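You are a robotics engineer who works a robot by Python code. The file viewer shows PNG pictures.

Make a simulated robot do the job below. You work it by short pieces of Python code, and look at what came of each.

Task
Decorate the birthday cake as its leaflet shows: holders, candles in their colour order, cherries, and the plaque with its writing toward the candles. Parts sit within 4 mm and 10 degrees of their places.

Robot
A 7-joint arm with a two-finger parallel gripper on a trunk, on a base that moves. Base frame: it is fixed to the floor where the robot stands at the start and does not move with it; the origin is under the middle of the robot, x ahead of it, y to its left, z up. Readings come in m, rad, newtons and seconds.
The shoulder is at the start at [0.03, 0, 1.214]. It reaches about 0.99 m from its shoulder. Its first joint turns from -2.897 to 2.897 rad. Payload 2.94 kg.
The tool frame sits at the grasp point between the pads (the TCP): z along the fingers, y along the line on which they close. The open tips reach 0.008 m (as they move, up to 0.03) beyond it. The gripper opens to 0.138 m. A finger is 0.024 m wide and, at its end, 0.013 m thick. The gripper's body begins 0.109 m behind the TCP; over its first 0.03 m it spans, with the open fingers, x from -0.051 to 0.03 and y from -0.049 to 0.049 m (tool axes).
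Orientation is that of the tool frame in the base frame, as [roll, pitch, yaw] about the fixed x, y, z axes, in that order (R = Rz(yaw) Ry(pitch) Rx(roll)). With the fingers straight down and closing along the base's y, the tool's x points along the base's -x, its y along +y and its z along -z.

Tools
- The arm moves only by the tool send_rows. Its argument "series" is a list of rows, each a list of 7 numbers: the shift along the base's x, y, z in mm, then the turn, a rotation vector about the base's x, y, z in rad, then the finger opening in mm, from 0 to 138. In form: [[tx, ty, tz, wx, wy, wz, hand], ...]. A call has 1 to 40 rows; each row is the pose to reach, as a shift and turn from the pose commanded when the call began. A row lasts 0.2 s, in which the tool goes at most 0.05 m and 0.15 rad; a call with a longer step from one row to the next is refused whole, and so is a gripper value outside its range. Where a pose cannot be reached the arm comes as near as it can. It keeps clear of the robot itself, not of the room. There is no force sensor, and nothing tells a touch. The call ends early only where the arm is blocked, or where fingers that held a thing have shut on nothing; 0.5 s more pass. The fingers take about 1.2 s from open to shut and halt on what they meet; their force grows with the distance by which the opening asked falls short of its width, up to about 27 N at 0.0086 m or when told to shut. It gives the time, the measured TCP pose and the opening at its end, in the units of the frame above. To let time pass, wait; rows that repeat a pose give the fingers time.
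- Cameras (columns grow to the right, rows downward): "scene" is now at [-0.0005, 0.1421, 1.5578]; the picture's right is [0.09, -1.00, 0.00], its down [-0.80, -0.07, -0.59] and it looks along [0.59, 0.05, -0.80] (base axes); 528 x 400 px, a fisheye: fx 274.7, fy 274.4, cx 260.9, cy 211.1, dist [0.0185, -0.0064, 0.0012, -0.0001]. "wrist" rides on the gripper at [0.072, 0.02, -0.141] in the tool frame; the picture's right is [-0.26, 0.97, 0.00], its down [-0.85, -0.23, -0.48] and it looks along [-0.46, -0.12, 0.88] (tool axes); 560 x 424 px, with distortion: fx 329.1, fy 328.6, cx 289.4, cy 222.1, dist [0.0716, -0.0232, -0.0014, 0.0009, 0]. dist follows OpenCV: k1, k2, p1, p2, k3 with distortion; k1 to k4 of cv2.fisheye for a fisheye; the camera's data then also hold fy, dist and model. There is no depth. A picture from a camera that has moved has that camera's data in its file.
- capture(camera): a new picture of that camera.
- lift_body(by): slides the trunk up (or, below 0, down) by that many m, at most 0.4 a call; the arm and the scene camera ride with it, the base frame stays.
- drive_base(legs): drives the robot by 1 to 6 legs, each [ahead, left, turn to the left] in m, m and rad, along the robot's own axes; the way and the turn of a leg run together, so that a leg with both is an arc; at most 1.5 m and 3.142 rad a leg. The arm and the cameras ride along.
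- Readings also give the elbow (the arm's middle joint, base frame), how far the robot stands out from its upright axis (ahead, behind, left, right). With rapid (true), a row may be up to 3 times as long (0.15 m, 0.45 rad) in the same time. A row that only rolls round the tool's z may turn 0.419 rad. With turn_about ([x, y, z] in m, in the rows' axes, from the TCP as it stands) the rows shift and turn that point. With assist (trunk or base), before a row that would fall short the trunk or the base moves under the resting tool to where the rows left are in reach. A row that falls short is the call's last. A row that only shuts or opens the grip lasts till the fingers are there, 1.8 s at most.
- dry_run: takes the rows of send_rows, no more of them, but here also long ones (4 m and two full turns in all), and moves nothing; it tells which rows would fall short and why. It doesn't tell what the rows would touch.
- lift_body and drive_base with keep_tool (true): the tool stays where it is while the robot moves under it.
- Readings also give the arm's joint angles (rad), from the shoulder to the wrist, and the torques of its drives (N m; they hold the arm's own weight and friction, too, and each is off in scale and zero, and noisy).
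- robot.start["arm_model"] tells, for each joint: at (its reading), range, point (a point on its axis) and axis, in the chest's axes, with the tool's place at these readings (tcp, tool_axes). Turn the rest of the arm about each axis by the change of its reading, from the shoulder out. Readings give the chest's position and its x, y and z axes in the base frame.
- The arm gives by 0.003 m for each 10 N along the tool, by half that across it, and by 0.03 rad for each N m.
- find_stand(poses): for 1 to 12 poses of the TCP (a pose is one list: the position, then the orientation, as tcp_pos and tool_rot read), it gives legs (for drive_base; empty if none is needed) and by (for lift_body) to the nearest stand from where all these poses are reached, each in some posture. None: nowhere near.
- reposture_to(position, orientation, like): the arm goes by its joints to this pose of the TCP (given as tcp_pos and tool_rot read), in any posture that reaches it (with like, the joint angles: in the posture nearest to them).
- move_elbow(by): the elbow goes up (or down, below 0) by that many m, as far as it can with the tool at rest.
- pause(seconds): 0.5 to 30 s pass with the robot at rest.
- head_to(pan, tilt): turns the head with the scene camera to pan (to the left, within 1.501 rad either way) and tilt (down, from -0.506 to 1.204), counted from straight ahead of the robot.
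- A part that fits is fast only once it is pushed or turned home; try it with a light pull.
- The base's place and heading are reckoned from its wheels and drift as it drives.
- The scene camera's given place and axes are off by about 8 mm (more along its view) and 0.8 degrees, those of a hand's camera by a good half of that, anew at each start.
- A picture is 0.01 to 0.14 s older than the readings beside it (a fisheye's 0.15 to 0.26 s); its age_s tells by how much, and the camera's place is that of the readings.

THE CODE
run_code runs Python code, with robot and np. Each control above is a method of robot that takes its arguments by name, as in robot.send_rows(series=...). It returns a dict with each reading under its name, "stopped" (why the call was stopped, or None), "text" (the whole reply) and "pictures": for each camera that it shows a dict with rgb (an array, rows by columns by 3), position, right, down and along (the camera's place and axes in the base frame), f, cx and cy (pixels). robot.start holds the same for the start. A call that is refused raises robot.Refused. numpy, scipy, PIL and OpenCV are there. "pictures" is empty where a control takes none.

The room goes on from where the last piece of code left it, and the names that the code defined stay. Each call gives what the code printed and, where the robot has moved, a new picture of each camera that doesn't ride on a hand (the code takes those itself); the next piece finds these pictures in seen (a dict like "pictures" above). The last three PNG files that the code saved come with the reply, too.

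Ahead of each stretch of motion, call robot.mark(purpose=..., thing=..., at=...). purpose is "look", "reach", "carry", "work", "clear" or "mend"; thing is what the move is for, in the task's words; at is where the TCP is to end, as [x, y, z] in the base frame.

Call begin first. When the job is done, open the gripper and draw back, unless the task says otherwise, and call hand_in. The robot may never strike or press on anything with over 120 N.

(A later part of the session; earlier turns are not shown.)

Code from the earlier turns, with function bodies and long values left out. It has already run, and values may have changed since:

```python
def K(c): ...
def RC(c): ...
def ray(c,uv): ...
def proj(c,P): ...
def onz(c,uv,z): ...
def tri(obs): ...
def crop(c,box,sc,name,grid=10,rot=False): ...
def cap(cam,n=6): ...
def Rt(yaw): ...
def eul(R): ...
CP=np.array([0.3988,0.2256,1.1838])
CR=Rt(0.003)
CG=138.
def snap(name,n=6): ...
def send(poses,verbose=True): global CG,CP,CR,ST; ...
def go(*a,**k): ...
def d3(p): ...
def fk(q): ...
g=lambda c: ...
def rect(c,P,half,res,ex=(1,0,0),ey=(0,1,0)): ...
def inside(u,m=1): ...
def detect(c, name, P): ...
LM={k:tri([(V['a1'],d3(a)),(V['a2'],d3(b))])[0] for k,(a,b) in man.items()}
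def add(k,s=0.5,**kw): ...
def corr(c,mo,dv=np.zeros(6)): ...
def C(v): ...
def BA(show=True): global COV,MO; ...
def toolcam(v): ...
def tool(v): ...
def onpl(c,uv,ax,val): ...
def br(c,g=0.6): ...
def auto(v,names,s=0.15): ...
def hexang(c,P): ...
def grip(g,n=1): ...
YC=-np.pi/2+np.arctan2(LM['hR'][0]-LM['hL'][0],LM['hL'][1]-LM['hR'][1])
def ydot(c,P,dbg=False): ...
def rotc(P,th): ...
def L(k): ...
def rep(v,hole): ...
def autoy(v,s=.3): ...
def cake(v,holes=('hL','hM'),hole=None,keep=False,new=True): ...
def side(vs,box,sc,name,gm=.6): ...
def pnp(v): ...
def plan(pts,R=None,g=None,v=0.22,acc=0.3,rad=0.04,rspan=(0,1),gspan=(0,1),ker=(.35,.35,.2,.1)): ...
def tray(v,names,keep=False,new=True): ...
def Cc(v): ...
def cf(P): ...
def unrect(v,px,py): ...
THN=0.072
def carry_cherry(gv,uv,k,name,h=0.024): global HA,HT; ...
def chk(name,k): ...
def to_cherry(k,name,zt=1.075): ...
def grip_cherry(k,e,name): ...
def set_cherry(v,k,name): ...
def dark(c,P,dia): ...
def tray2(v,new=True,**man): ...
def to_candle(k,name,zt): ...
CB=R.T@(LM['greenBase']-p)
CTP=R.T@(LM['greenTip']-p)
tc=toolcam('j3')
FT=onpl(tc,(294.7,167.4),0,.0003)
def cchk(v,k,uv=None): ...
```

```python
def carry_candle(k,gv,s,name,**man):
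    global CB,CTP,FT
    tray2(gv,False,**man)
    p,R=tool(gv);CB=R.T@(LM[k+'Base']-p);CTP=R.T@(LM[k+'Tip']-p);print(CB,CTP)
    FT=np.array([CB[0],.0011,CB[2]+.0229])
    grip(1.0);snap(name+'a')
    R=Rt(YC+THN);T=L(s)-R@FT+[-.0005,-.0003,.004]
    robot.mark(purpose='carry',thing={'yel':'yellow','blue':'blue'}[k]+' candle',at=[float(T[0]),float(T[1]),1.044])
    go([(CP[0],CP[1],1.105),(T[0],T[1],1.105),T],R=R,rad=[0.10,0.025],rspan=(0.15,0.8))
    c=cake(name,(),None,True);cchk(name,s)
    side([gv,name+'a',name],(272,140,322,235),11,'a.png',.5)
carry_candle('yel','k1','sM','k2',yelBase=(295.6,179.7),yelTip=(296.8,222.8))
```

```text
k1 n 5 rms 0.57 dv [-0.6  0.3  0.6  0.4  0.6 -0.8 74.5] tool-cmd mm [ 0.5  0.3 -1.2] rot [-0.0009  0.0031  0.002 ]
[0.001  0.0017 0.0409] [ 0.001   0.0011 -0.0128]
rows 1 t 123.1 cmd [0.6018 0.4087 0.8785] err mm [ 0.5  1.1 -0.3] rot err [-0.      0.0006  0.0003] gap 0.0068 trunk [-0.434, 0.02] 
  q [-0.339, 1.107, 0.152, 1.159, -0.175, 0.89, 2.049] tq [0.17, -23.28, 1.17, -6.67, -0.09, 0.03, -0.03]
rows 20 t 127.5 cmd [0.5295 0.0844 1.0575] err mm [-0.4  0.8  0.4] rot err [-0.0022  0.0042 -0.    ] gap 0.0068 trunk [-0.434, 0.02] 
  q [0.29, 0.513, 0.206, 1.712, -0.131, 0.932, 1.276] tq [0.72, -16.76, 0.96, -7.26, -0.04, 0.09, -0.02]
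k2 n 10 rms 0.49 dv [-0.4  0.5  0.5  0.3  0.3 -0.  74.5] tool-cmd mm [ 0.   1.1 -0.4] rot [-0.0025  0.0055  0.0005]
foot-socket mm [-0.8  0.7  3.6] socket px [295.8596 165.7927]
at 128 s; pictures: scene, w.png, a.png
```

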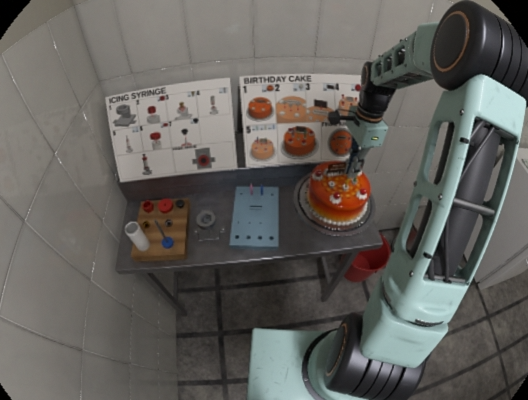

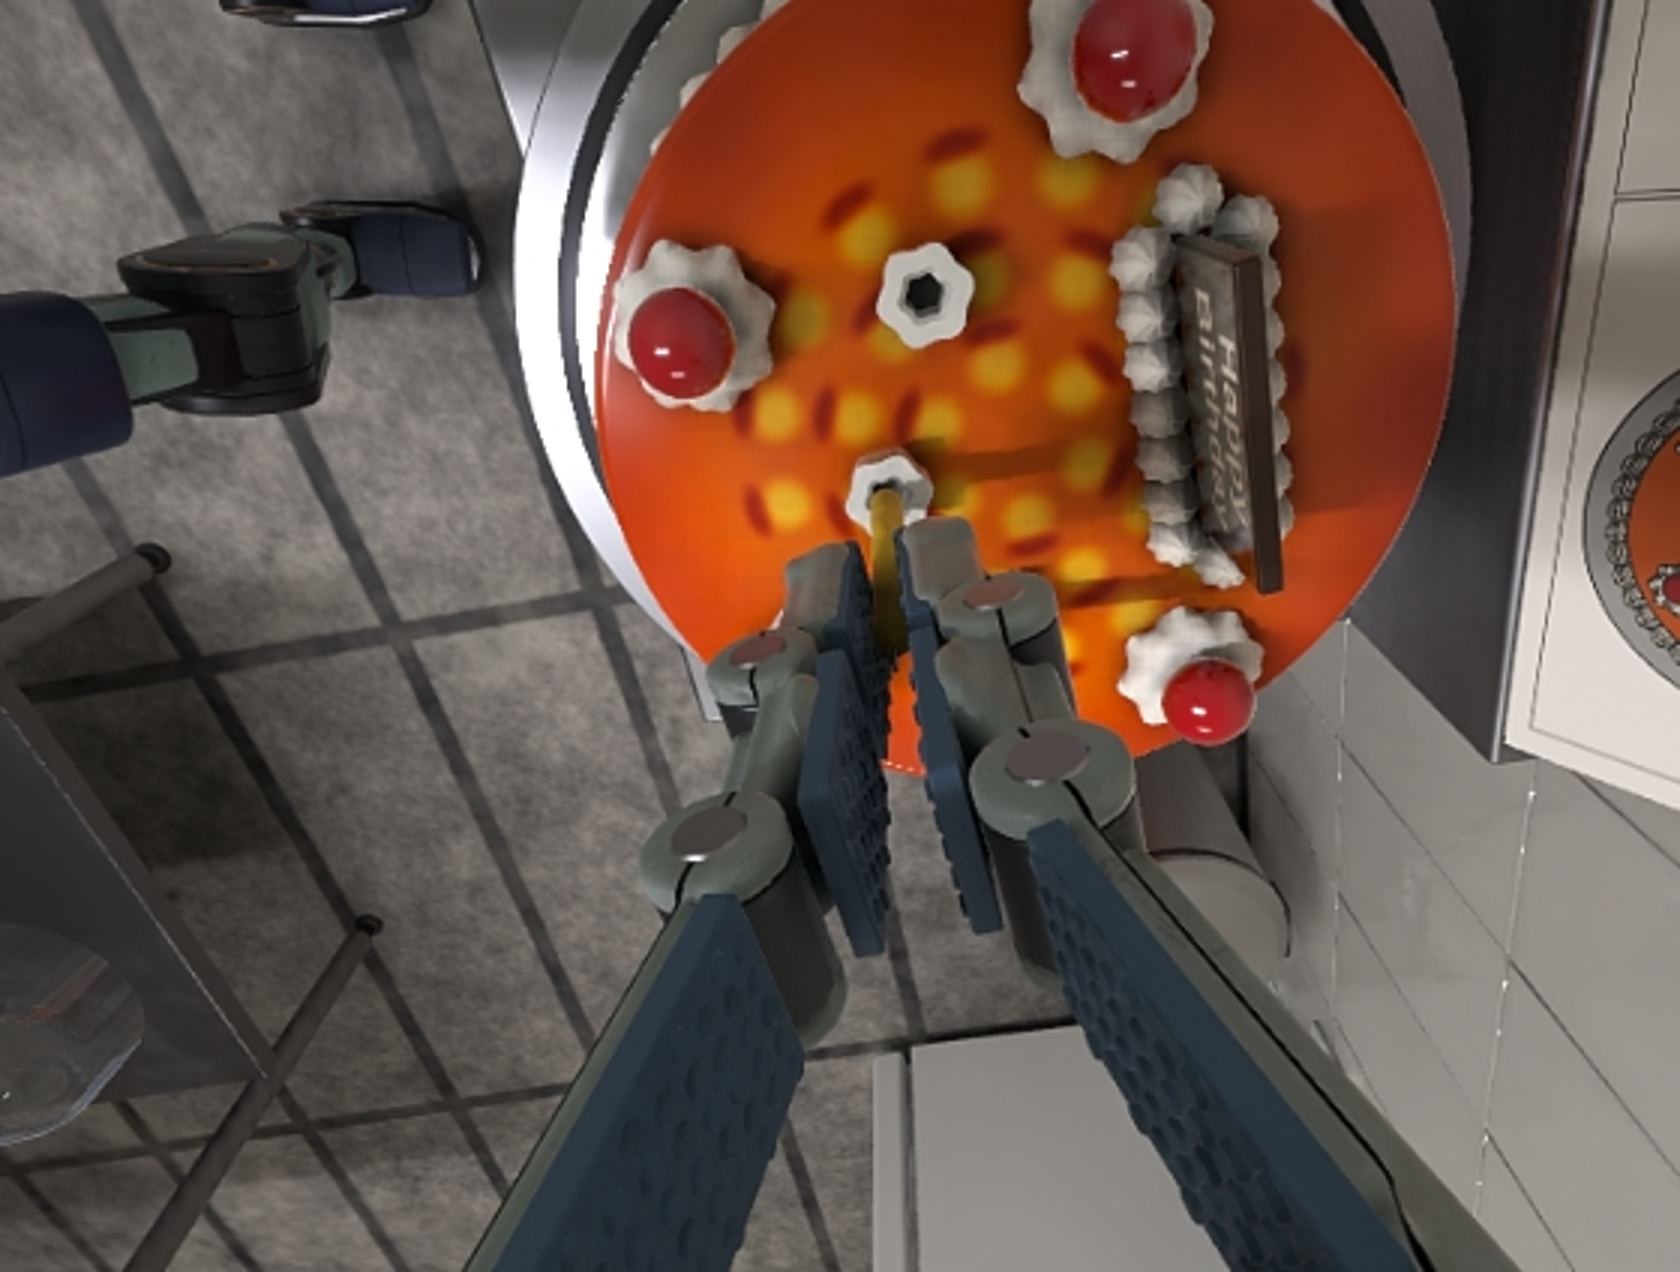

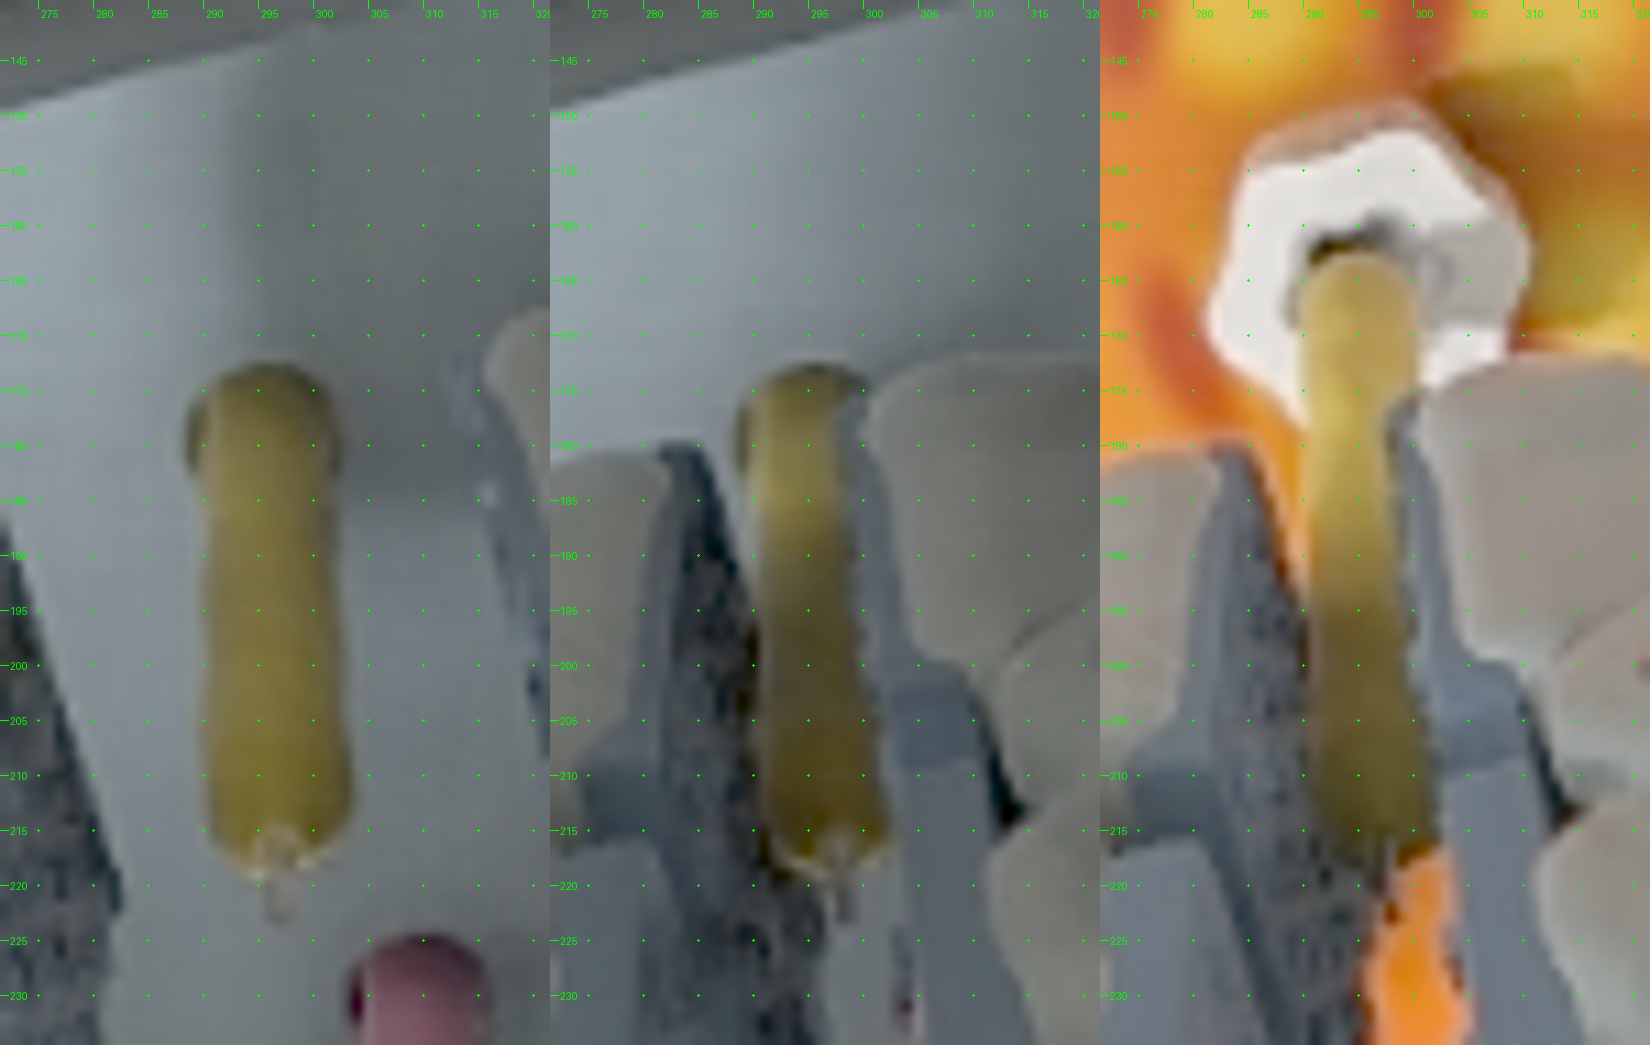

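```python
FT=onpl(tc,(295.0,167.4),2,FT[2]);print(FT);cchk('k2','sM',(296,165.2))
def insert(v,s,name,dxy,thing):
    p,R=tool(v);h=(p+R@FT-L(s))[2]
    T=CP+[dxy[0],dxy[1],0];D=h+.004
    send([(T+[0,0,-z*D],CR,CG) for z in (.08,.33,.7,1)])
    cake(name+'a',(),None);cchk(name+'a',s)
    p,R=tool(name+'a');e=p+R@FT-L(s)
    if e[2]<-.0028 and p[2]-CP[2]<.0015:
        robot.mark(purpose='work',thing=thing,at=[float(CP[0]),float(CP[1]),1.044])
        go([(CP[0]-e[0]*.5-.0002,CP[1]-e[1]*.5-.0003,L(s)[2]-.0105+FT[2]-.002)],acc=0.06,v=0.025,ker=(1,))
        cake(name+'b',(),None);cchk(name+'b',s)
        side([v,name+'a',name+'b'],(272,140,322,235),11,'a.png',.5)
    else: side([v,name+'a'],(272,140,322,235),11,'a.png',.5)
insert('k2','sM','k3',(.0002,0),'yellow candle')
```

```text
[0.0004 0.0012 0.0638]
foot-socket mm [-0.6  0.1  3.6] socket px [295.8596 165.7927]
 by seen socket [-0.7 -0.3  3.6]
rows 4 t 128.6 cmd [0.5297 0.0844 1.05  ] err mm [1.  1.9 0.2] rot err [-0.0017  0.0064 -0.    ] gap 0.0068 trunk [-0.434, 0.02] 
  q [0.286, 0.525, 0.204, 1.716, -0.133, 0.918, 1.279] tq [-0.28, -17.6, 0.77, -6.45, -0.16, -0.06, 0.08]
k3a n 10 rms 0.4 dv [-1.3  0.6  0.4  0.5  1.  -0.2 73.9] tool-cmd mm [0.7 1.8 0. ] rot [-0.0021  0.0053  0.0007]
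foot-socket mm [ 0.3  0.8 -3.6] socket px [294.5703 170.5144]
rows 4 t 129.5 cmd [0.5294 0.0837 1.041 ] err mm [-0.4  0.9  3.8] rot err [-0.0031  0.0039 -0.0001] gap 0.0068 trunk [-0.434, 0.02] 
  q [0.284, 0.536, 0.201, 1.719, -0.134, 0.902, 1.279] tq [0.75, -14.12, 0.43, -5.48, -0.01, -0.3, -0.03]
k3b n 10 rms 0.4 dv [-1.4  0.7  0.3  0.6  1.  -0.2 73.8] tool-cmd mm [1.1 1.4 2.9] rot [-0.0033  0.003   0.0004]
foot-socket mm [ 0.5 -0.4 -9.6] socket px [294.3057 171.9393]
at 130 s; pictures: scene, a.png
```

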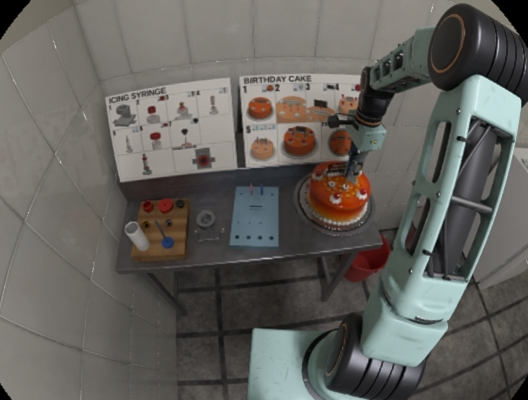

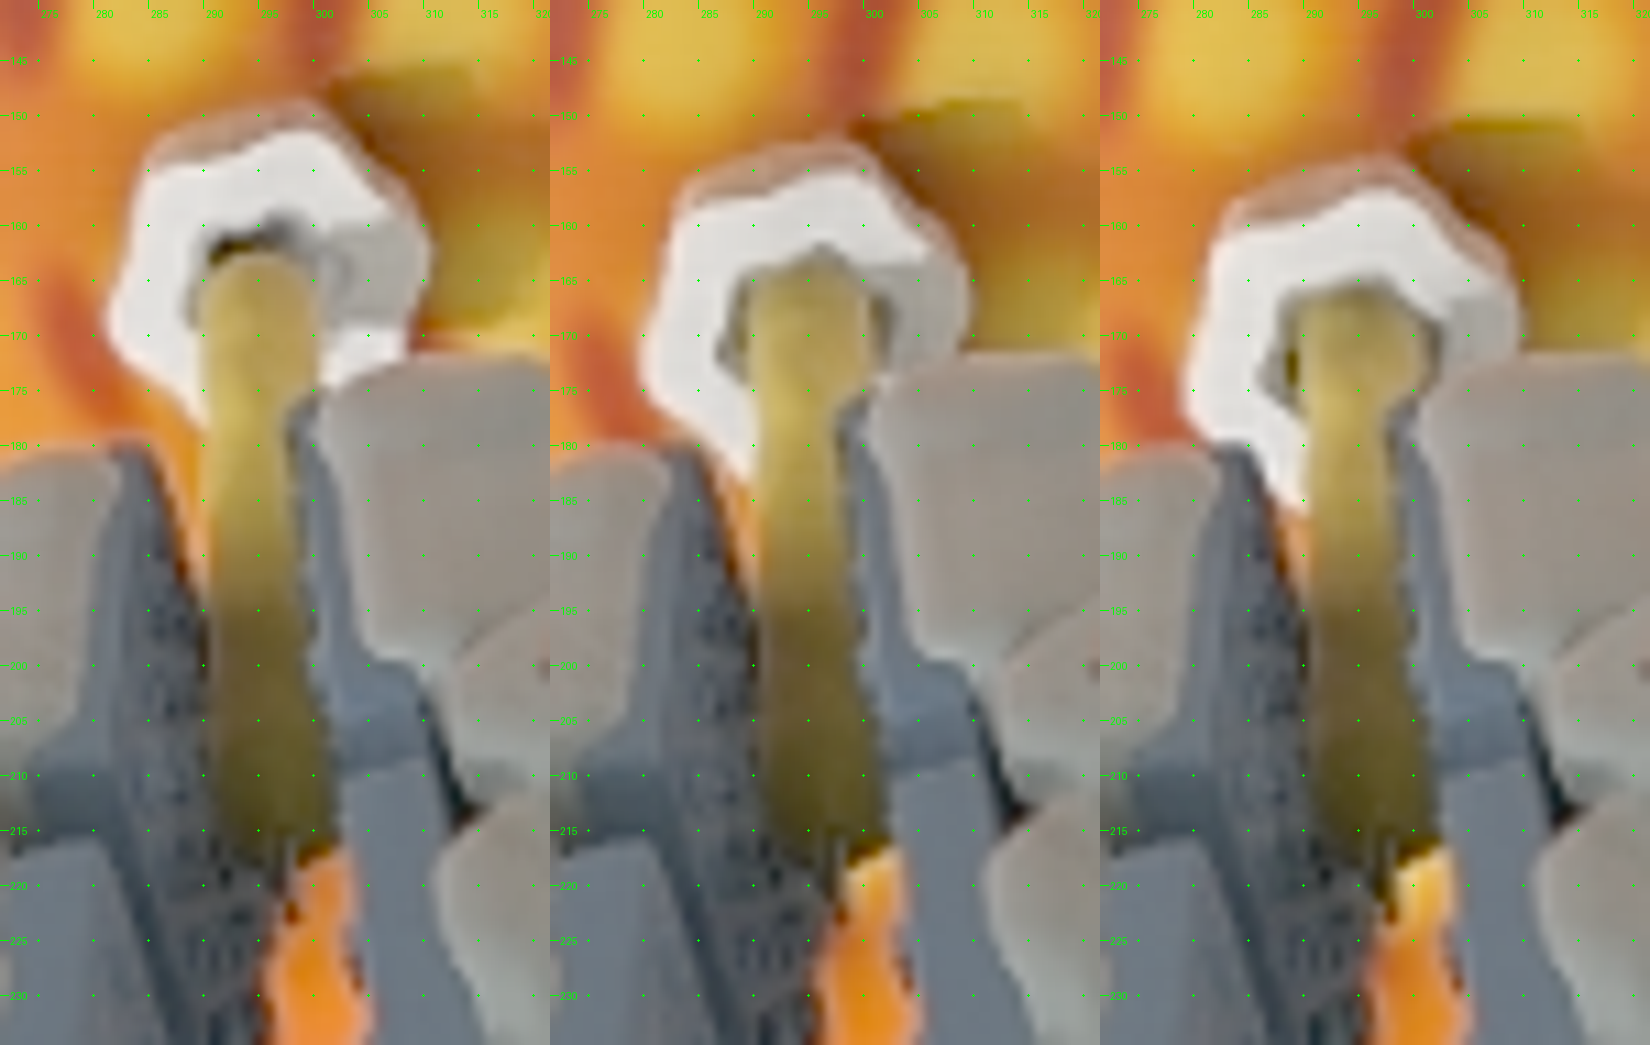

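```python
robot.mark(purpose='clear',thing='yellow candle',at=[float(CP[0]),float(CP[1]),1.10])
send([(CP+[0.0003,0.0003,.0022],CR,22)]*3)
c=cake('k4',(),None,True)
print(proj(C('k4'),[L('sM'),L('sM')+[0,0,.0766-.0105]]))
side(['k4'],(272,140,322,235),11,'a.png',.5)
```

```text
rows 3 t 130.2 cmd [0.5297 0.084  1.0432] err mm [-0.5  0.7 -1.1] rot err [-0.0031  0.0039 -0.0001] gap 0.0219 trunk [-0.434, 0.02] 
  q [0.286, 0.536, 0.199, 1.721, -0.134, 0.901, 1.278] tq [0.01, -17.94, 0.87, -6.71, -0.07, -0.07, 0.04]
k4 n 7 rms 0.42 dv [-0.8  1.6  0.1  1.   0.8 -0.1 73.3] tool-cmd mm [ 0.7  1.  -0.4] rot [-0.0037  0.0031 -0.0005]
[[294.4805 172.4291]
 [295.7122 224.2049]]
at 130 s; pictures: scene, w.png, a.png
```

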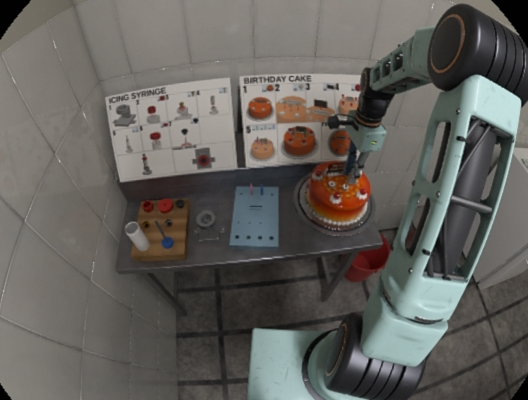

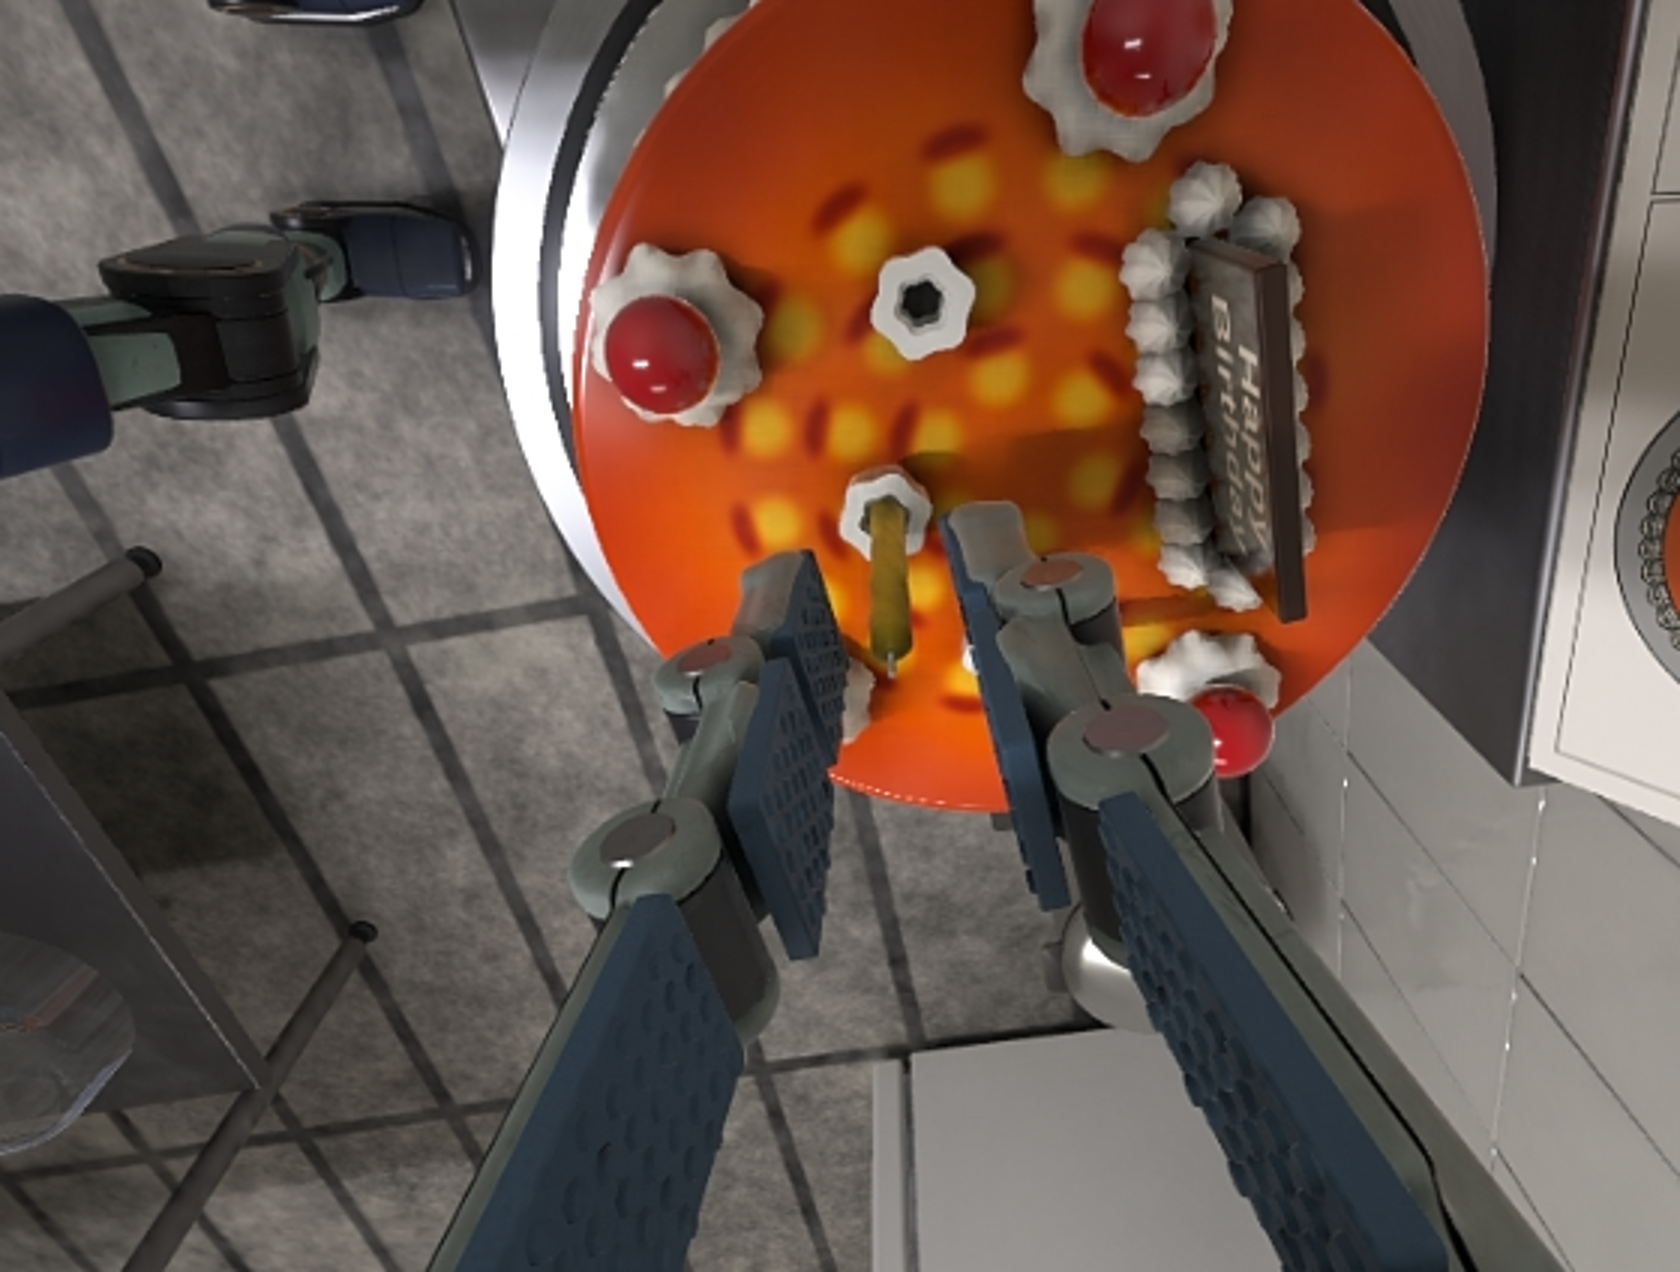

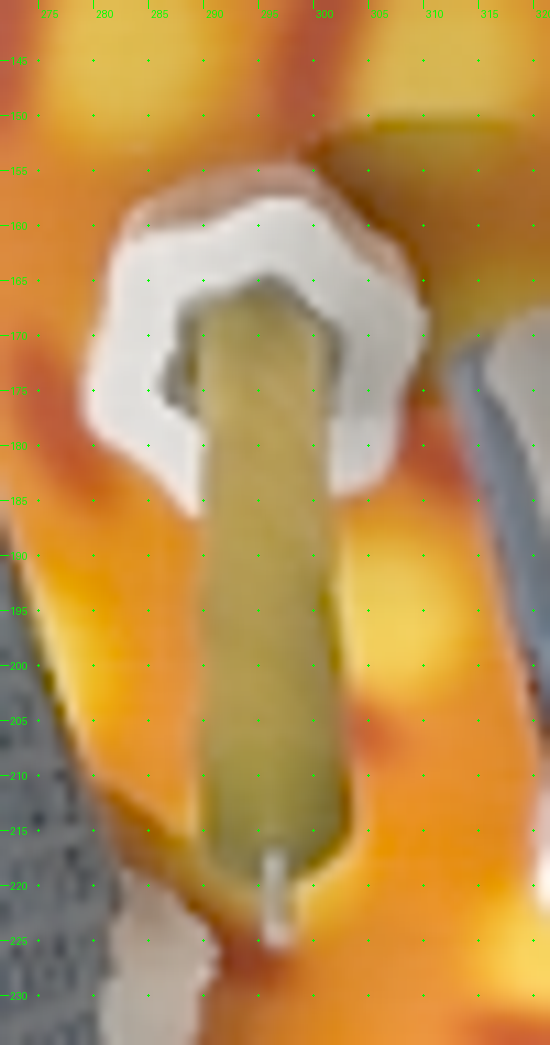

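```python
to_candle('blue','l1',1.108)
```

```text
rows 19 t 134.3 cmd [0.6046 0.3368 0.8785] err mm [-0.1 -1.2 -1.1] rot err [ 0.0021 -0.0025  0.0033] gap 0.0219 trunk [-0.434, 0.02] 
  q [-0.211, 1.042, 0.162, 1.299, -0.192, 0.813, 1.957] tq [-0.01, -23.13, 1.02, -6.05, -0.12, -0.12, 0.08]
l1 n 3 rms 0.49 dv [-1.2  1.5  0.1  1.   1.  -0.9 73.3] tool-cmd mm [ 0.7  0.3 -0.4] rot [0.001  0.0005 0.003 ]
candle in tool [0.001  0.0011 0.0149] [[295.6646 179.2289]
 [295.9594 222.2756]]
at 134 s; pictures: scene, w.png, a.png
```

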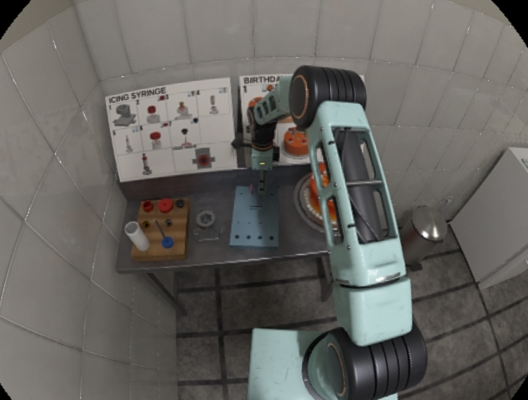

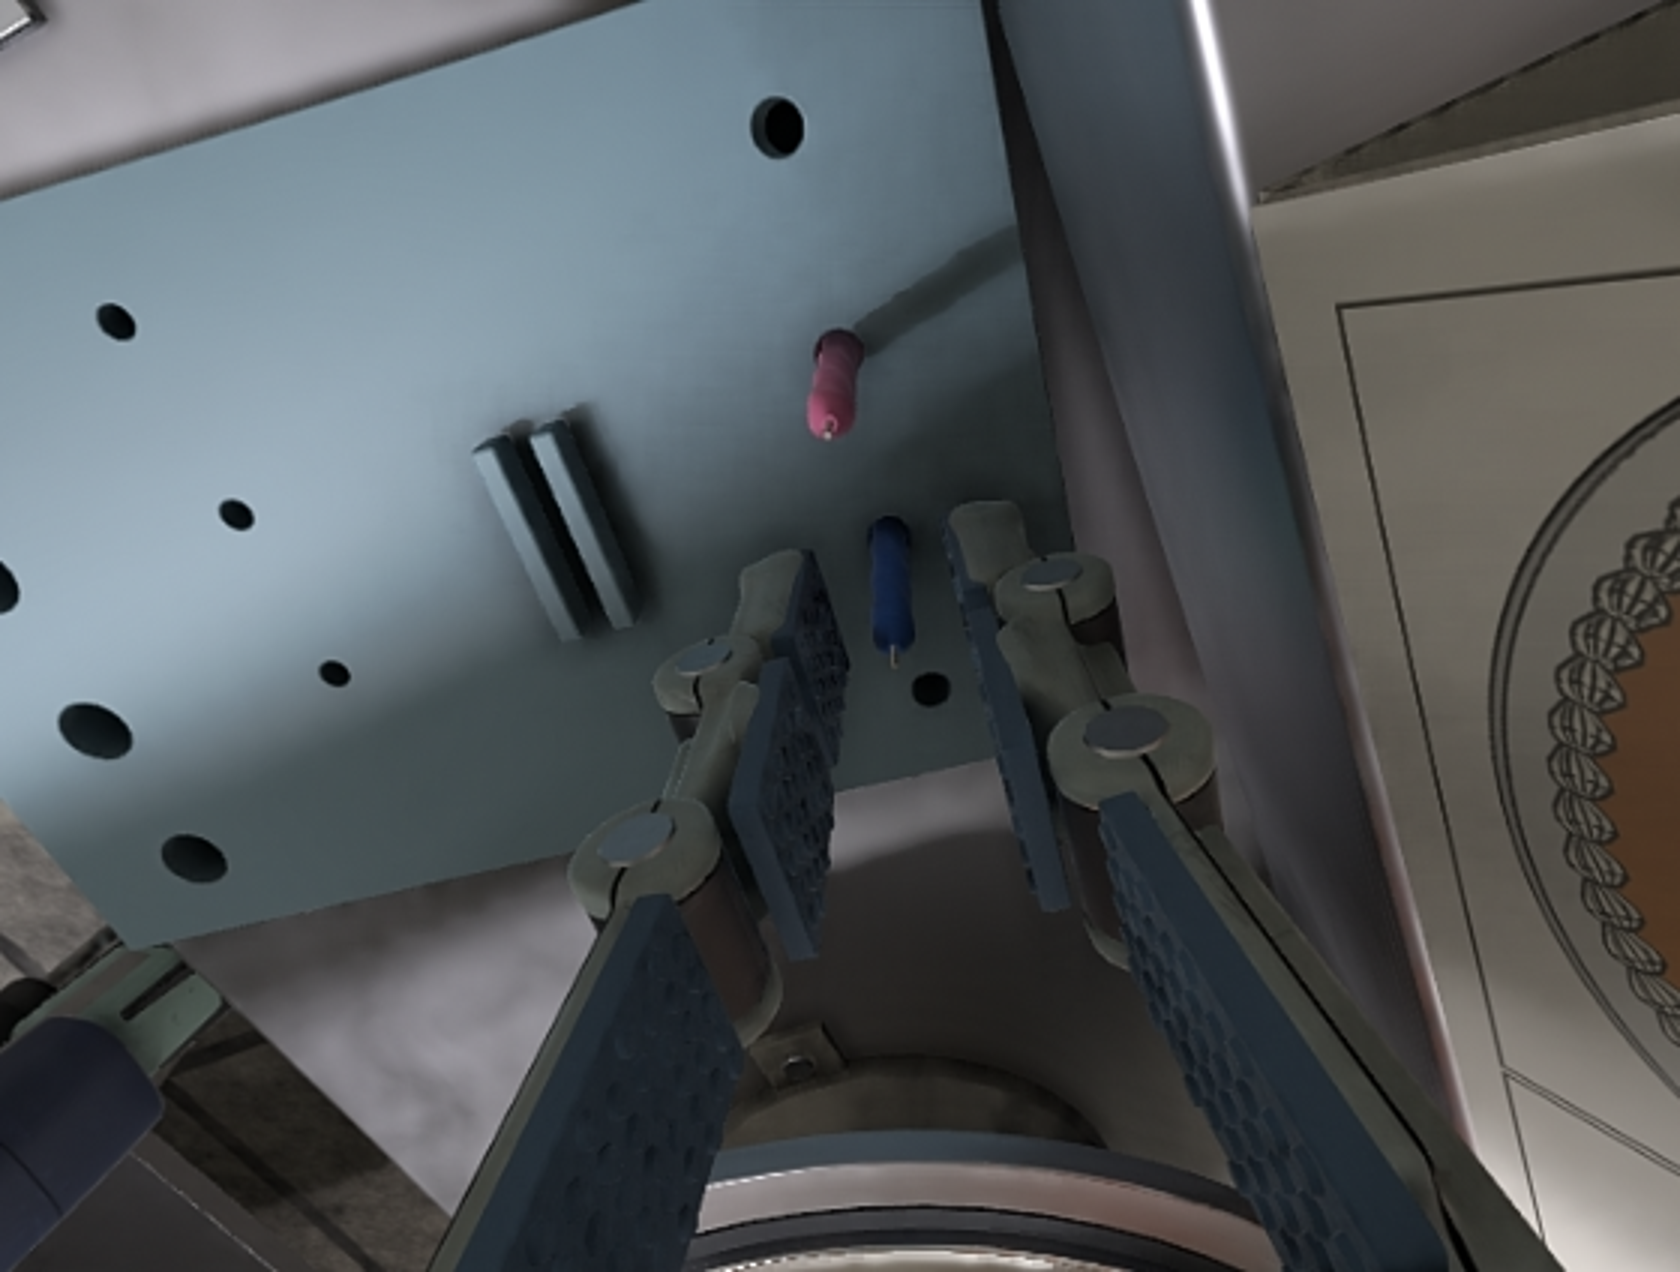

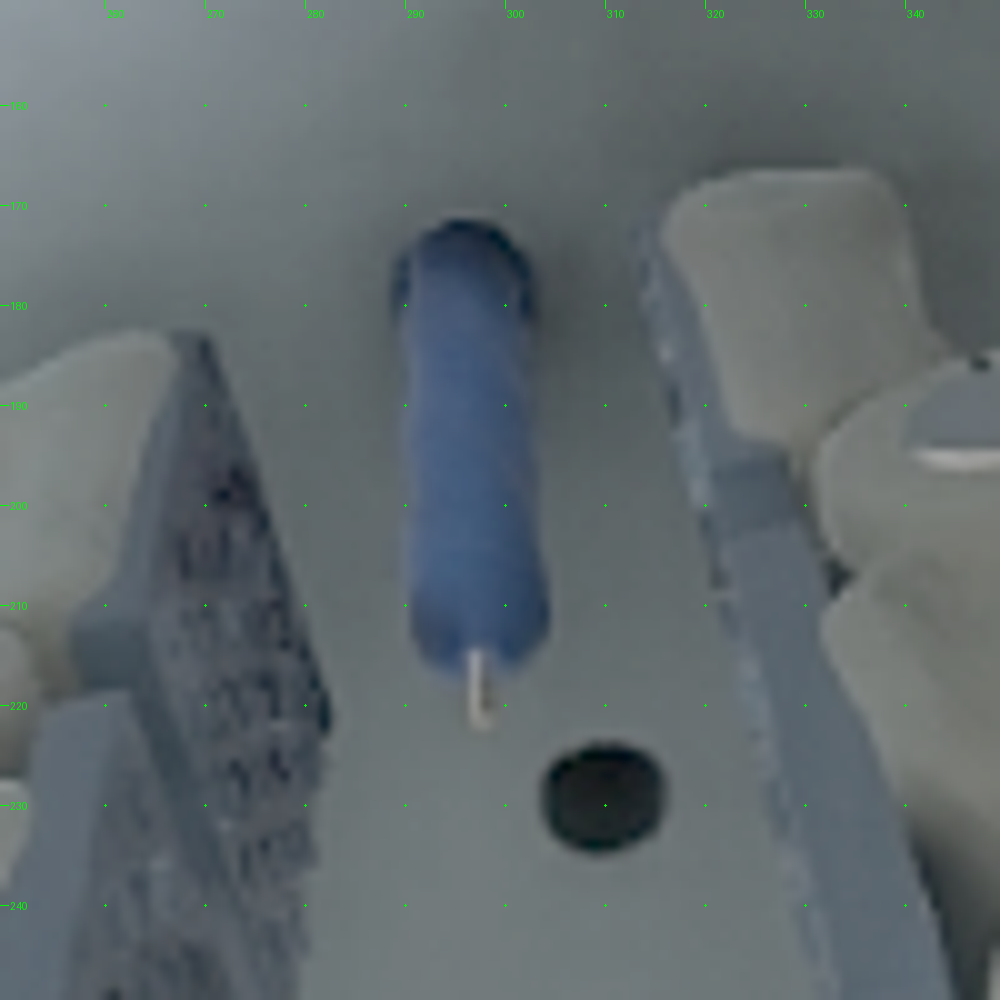

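```python
carry_candle('blue','l1','sL','l2',blueBase=(296,178.5),blueTip=(297.7,221.4),greenBase=(309.8,229.2),yelBase=d3((777,127)))
```

```text
l1 n 7 rms 0.81 dv [-1.6  1.3  0.1  0.8 -0.2 -1.7 73.3] tool-cmd mm [ 0.4  0.1 -0.4] rot [ 0.0008 -0.0007  0.0021]
[0.001  0.0017 0.0417] [ 0.0014  0.0012 -0.012 ]
rows 1 t 135.1 cmd [0.6046 0.3368 0.8785] err mm [-0.2 -1.2 -1.3] rot err [ 0.0021 -0.0025  0.0033] gap 0.0069 trunk [-0.434, 0.02] 
  q [-0.211, 1.042, 0.162, 1.299, -0.192, 0.813, 1.957] tq [0.58, -22.9, 1.29, -6.33, -0.09, 0.0, 0.01]
rows 17 t 138.8 cmd [0.5361 0.1259 1.0583] err mm [-0.7  0.9  0.8] rot err [ 0.0018  0.0009 -0.0019] gap 0.0069 trunk [-0.434, 0.02] 
  q [0.213, 0.513, 0.209, 1.703, -0.124, 0.935, 1.356] tq [0.38, -17.01, 0.78, -7.16, -0.1, -0.01, 0.0]
l2 n 1 rms 0.45 dv [-0.1  1.1 -0.2  1.1  0.2  0.  76.4] tool-cmd mm [-0.   1.3  0.6] rot [ 0.0037 -0.0009 -0.0022]
foot-socket mm [-0.4  1.3  4.6] socket px [295.0649 165.8718]
at 139 s; pictures: scene, w.png, a.png
```

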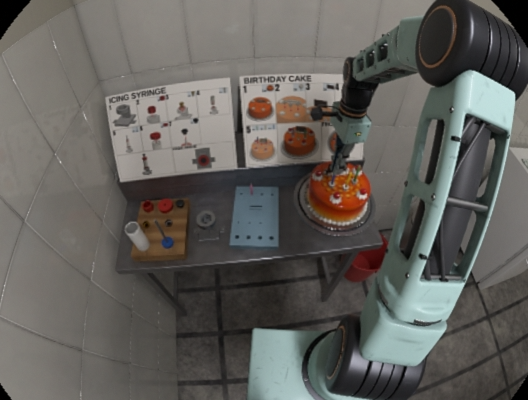

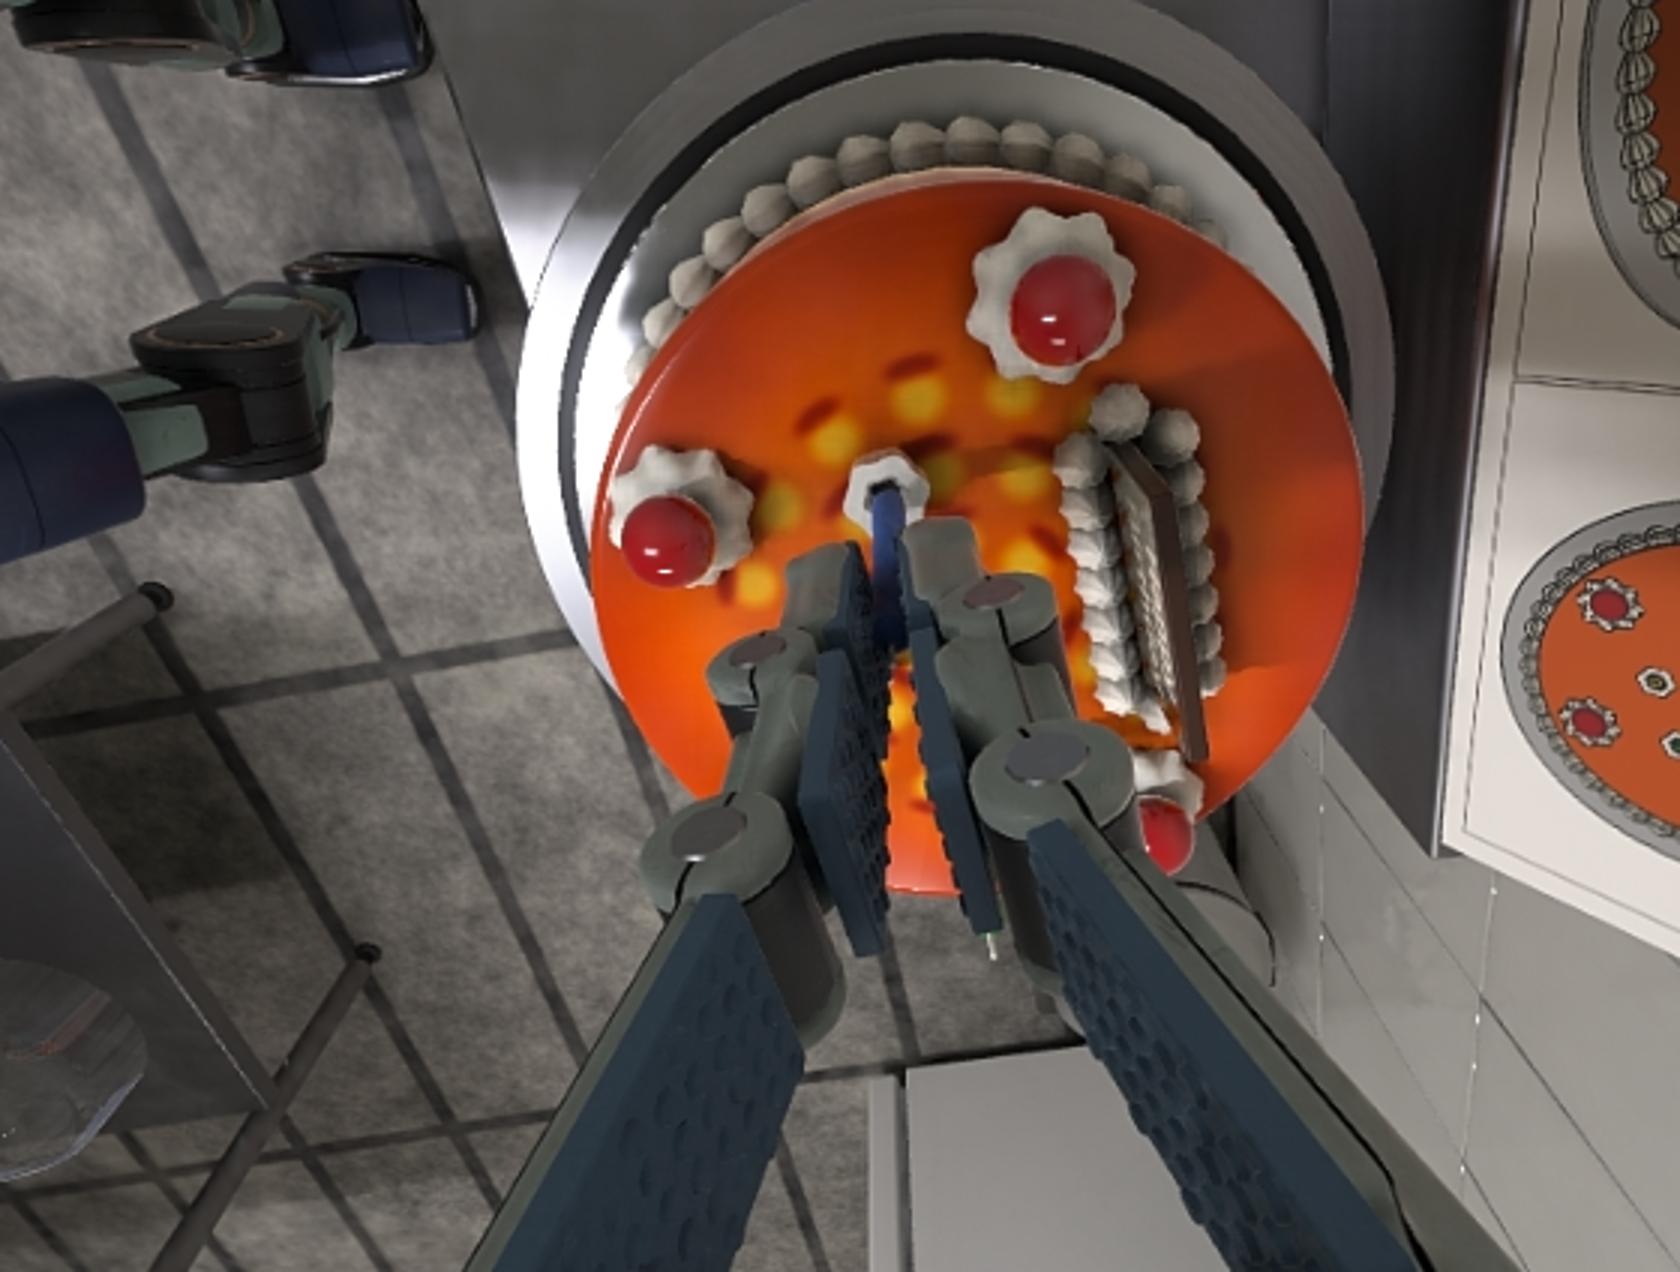

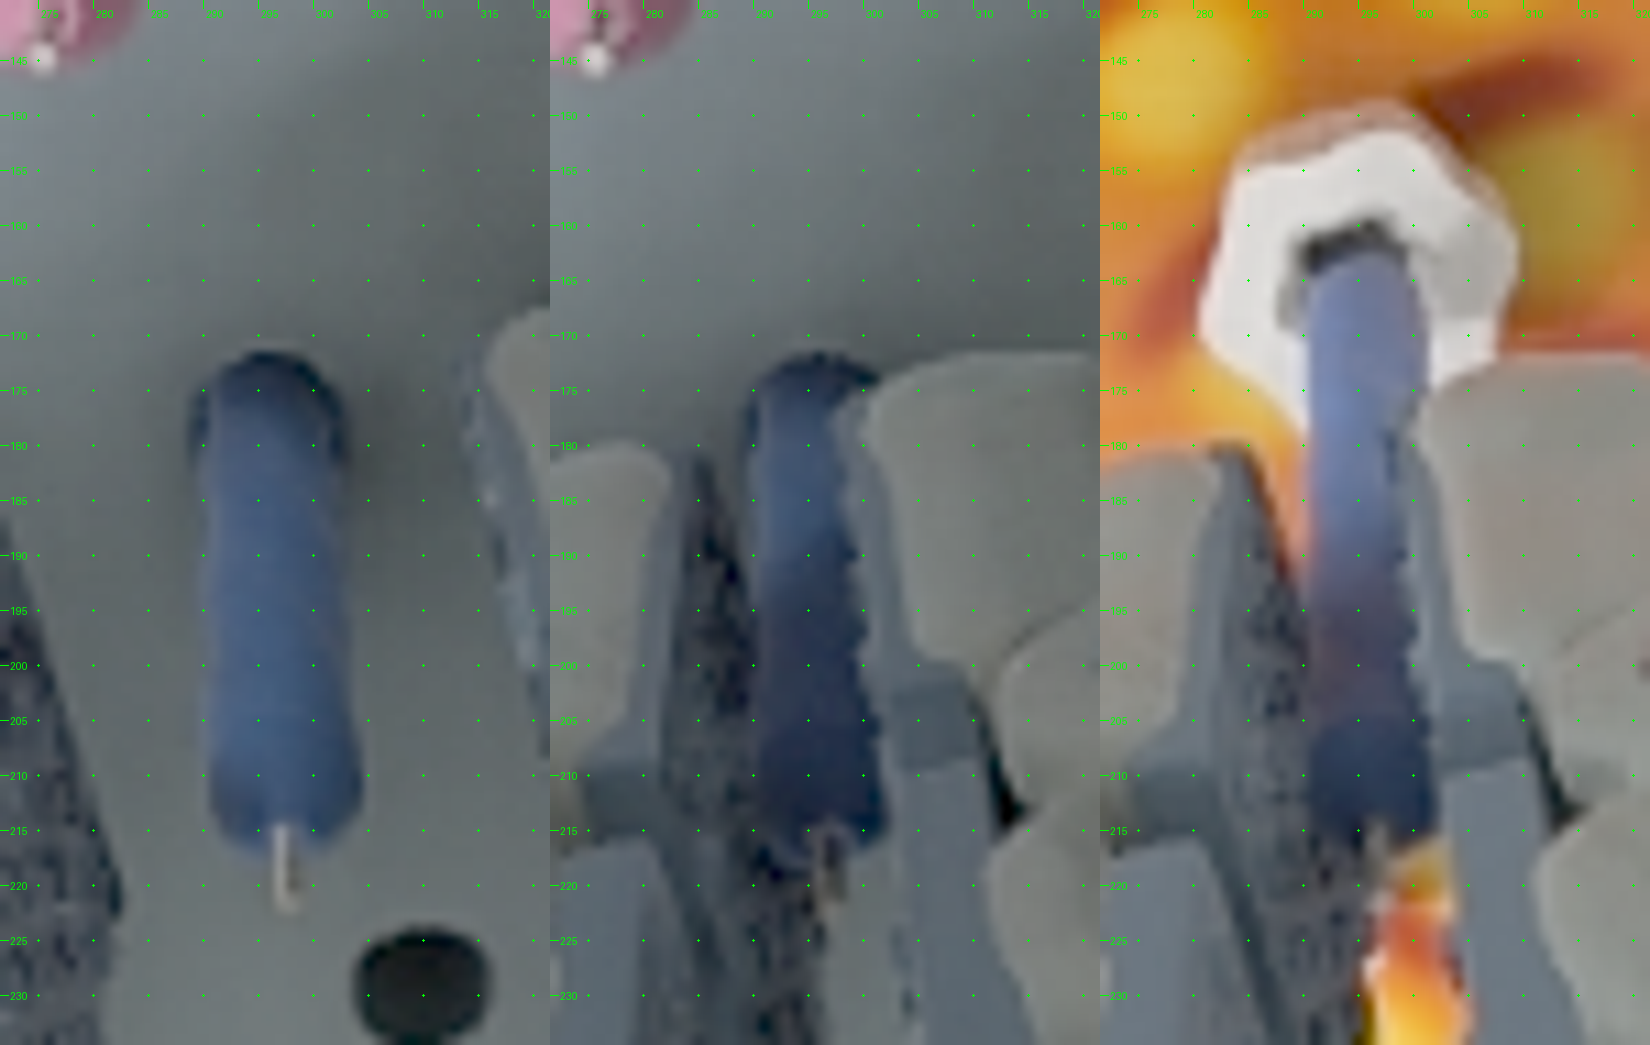

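```python
FT=onpl(tc,(295.8,167.6),2,FT[2]);print(FT);cchk('l2','sL',(295,165.3))
p,R=tool('l2');e=p+R@FT-onz(C('l2'),(295,165.3),L('sL')[2])
if np.hypot(*e[:2])<.0013: insert('l2','sL','l3',(-e[0]*.6-.0003,-e[1]*.6),'blue candle')
```

```text
[-0.0001  0.0016  0.0646]
foot-socket mm [0.4 0.4 4.6] socket px [295.0649 165.8718]
 by seen socket [ 0.5 -0.   4.6]
rows 4 t 139.8 cmd [0.5355 0.1259 1.0497] err mm [ 0.2  0.1 -1.7] rot err [ 0.0018  0.0009 -0.0019] gap 0.0069 trunk [-0.434, 0.02] 
  q [0.211, 0.529, 0.206, 1.71, -0.127, 0.913, 1.356] tq [0.67, -18.0, 0.77, -6.91, -0.04, -0.08, -0.05]
l3a n 1 rms 0.24 dv [ 0.1  0.5 -0.1  0.6 -0.1  0.  87.3] tool-cmd mm [ 0.1  0.1 -1.7] rot [ 0.0035  0.0001 -0.0017]
foot-socket mm [ 0.2 -0.6 -6.3] socket px [295.6214 170.0448]
rows 4 t 140.8 cmd [0.5352 0.1259 1.0418] err mm [0.1 1.  0.9] rot err [ 0.0023 -0.001  -0.0019] gap 0.0069 trunk [-0.434, 0.02] 
  q [0.209, 0.536, 0.204, 1.719, -0.129, 0.897, 1.356] tq [0.57, -15.84, 0.86, -6.22, -0.05, 0.0, -0.04]
l3b n 1 rms 0.31 dv [-0.1  0.7 -0.1  0.8  0.1  0.  91.4] tool-cmd mm [-0.2  0.1  1. ] rot [ 0.0012 -0.0025 -0.002 ]
foot-socket mm [ -0.1  -0.7 -11.5] socket px [296.2955 172.7331]
at 141 s; pictures: scene, a.png
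```

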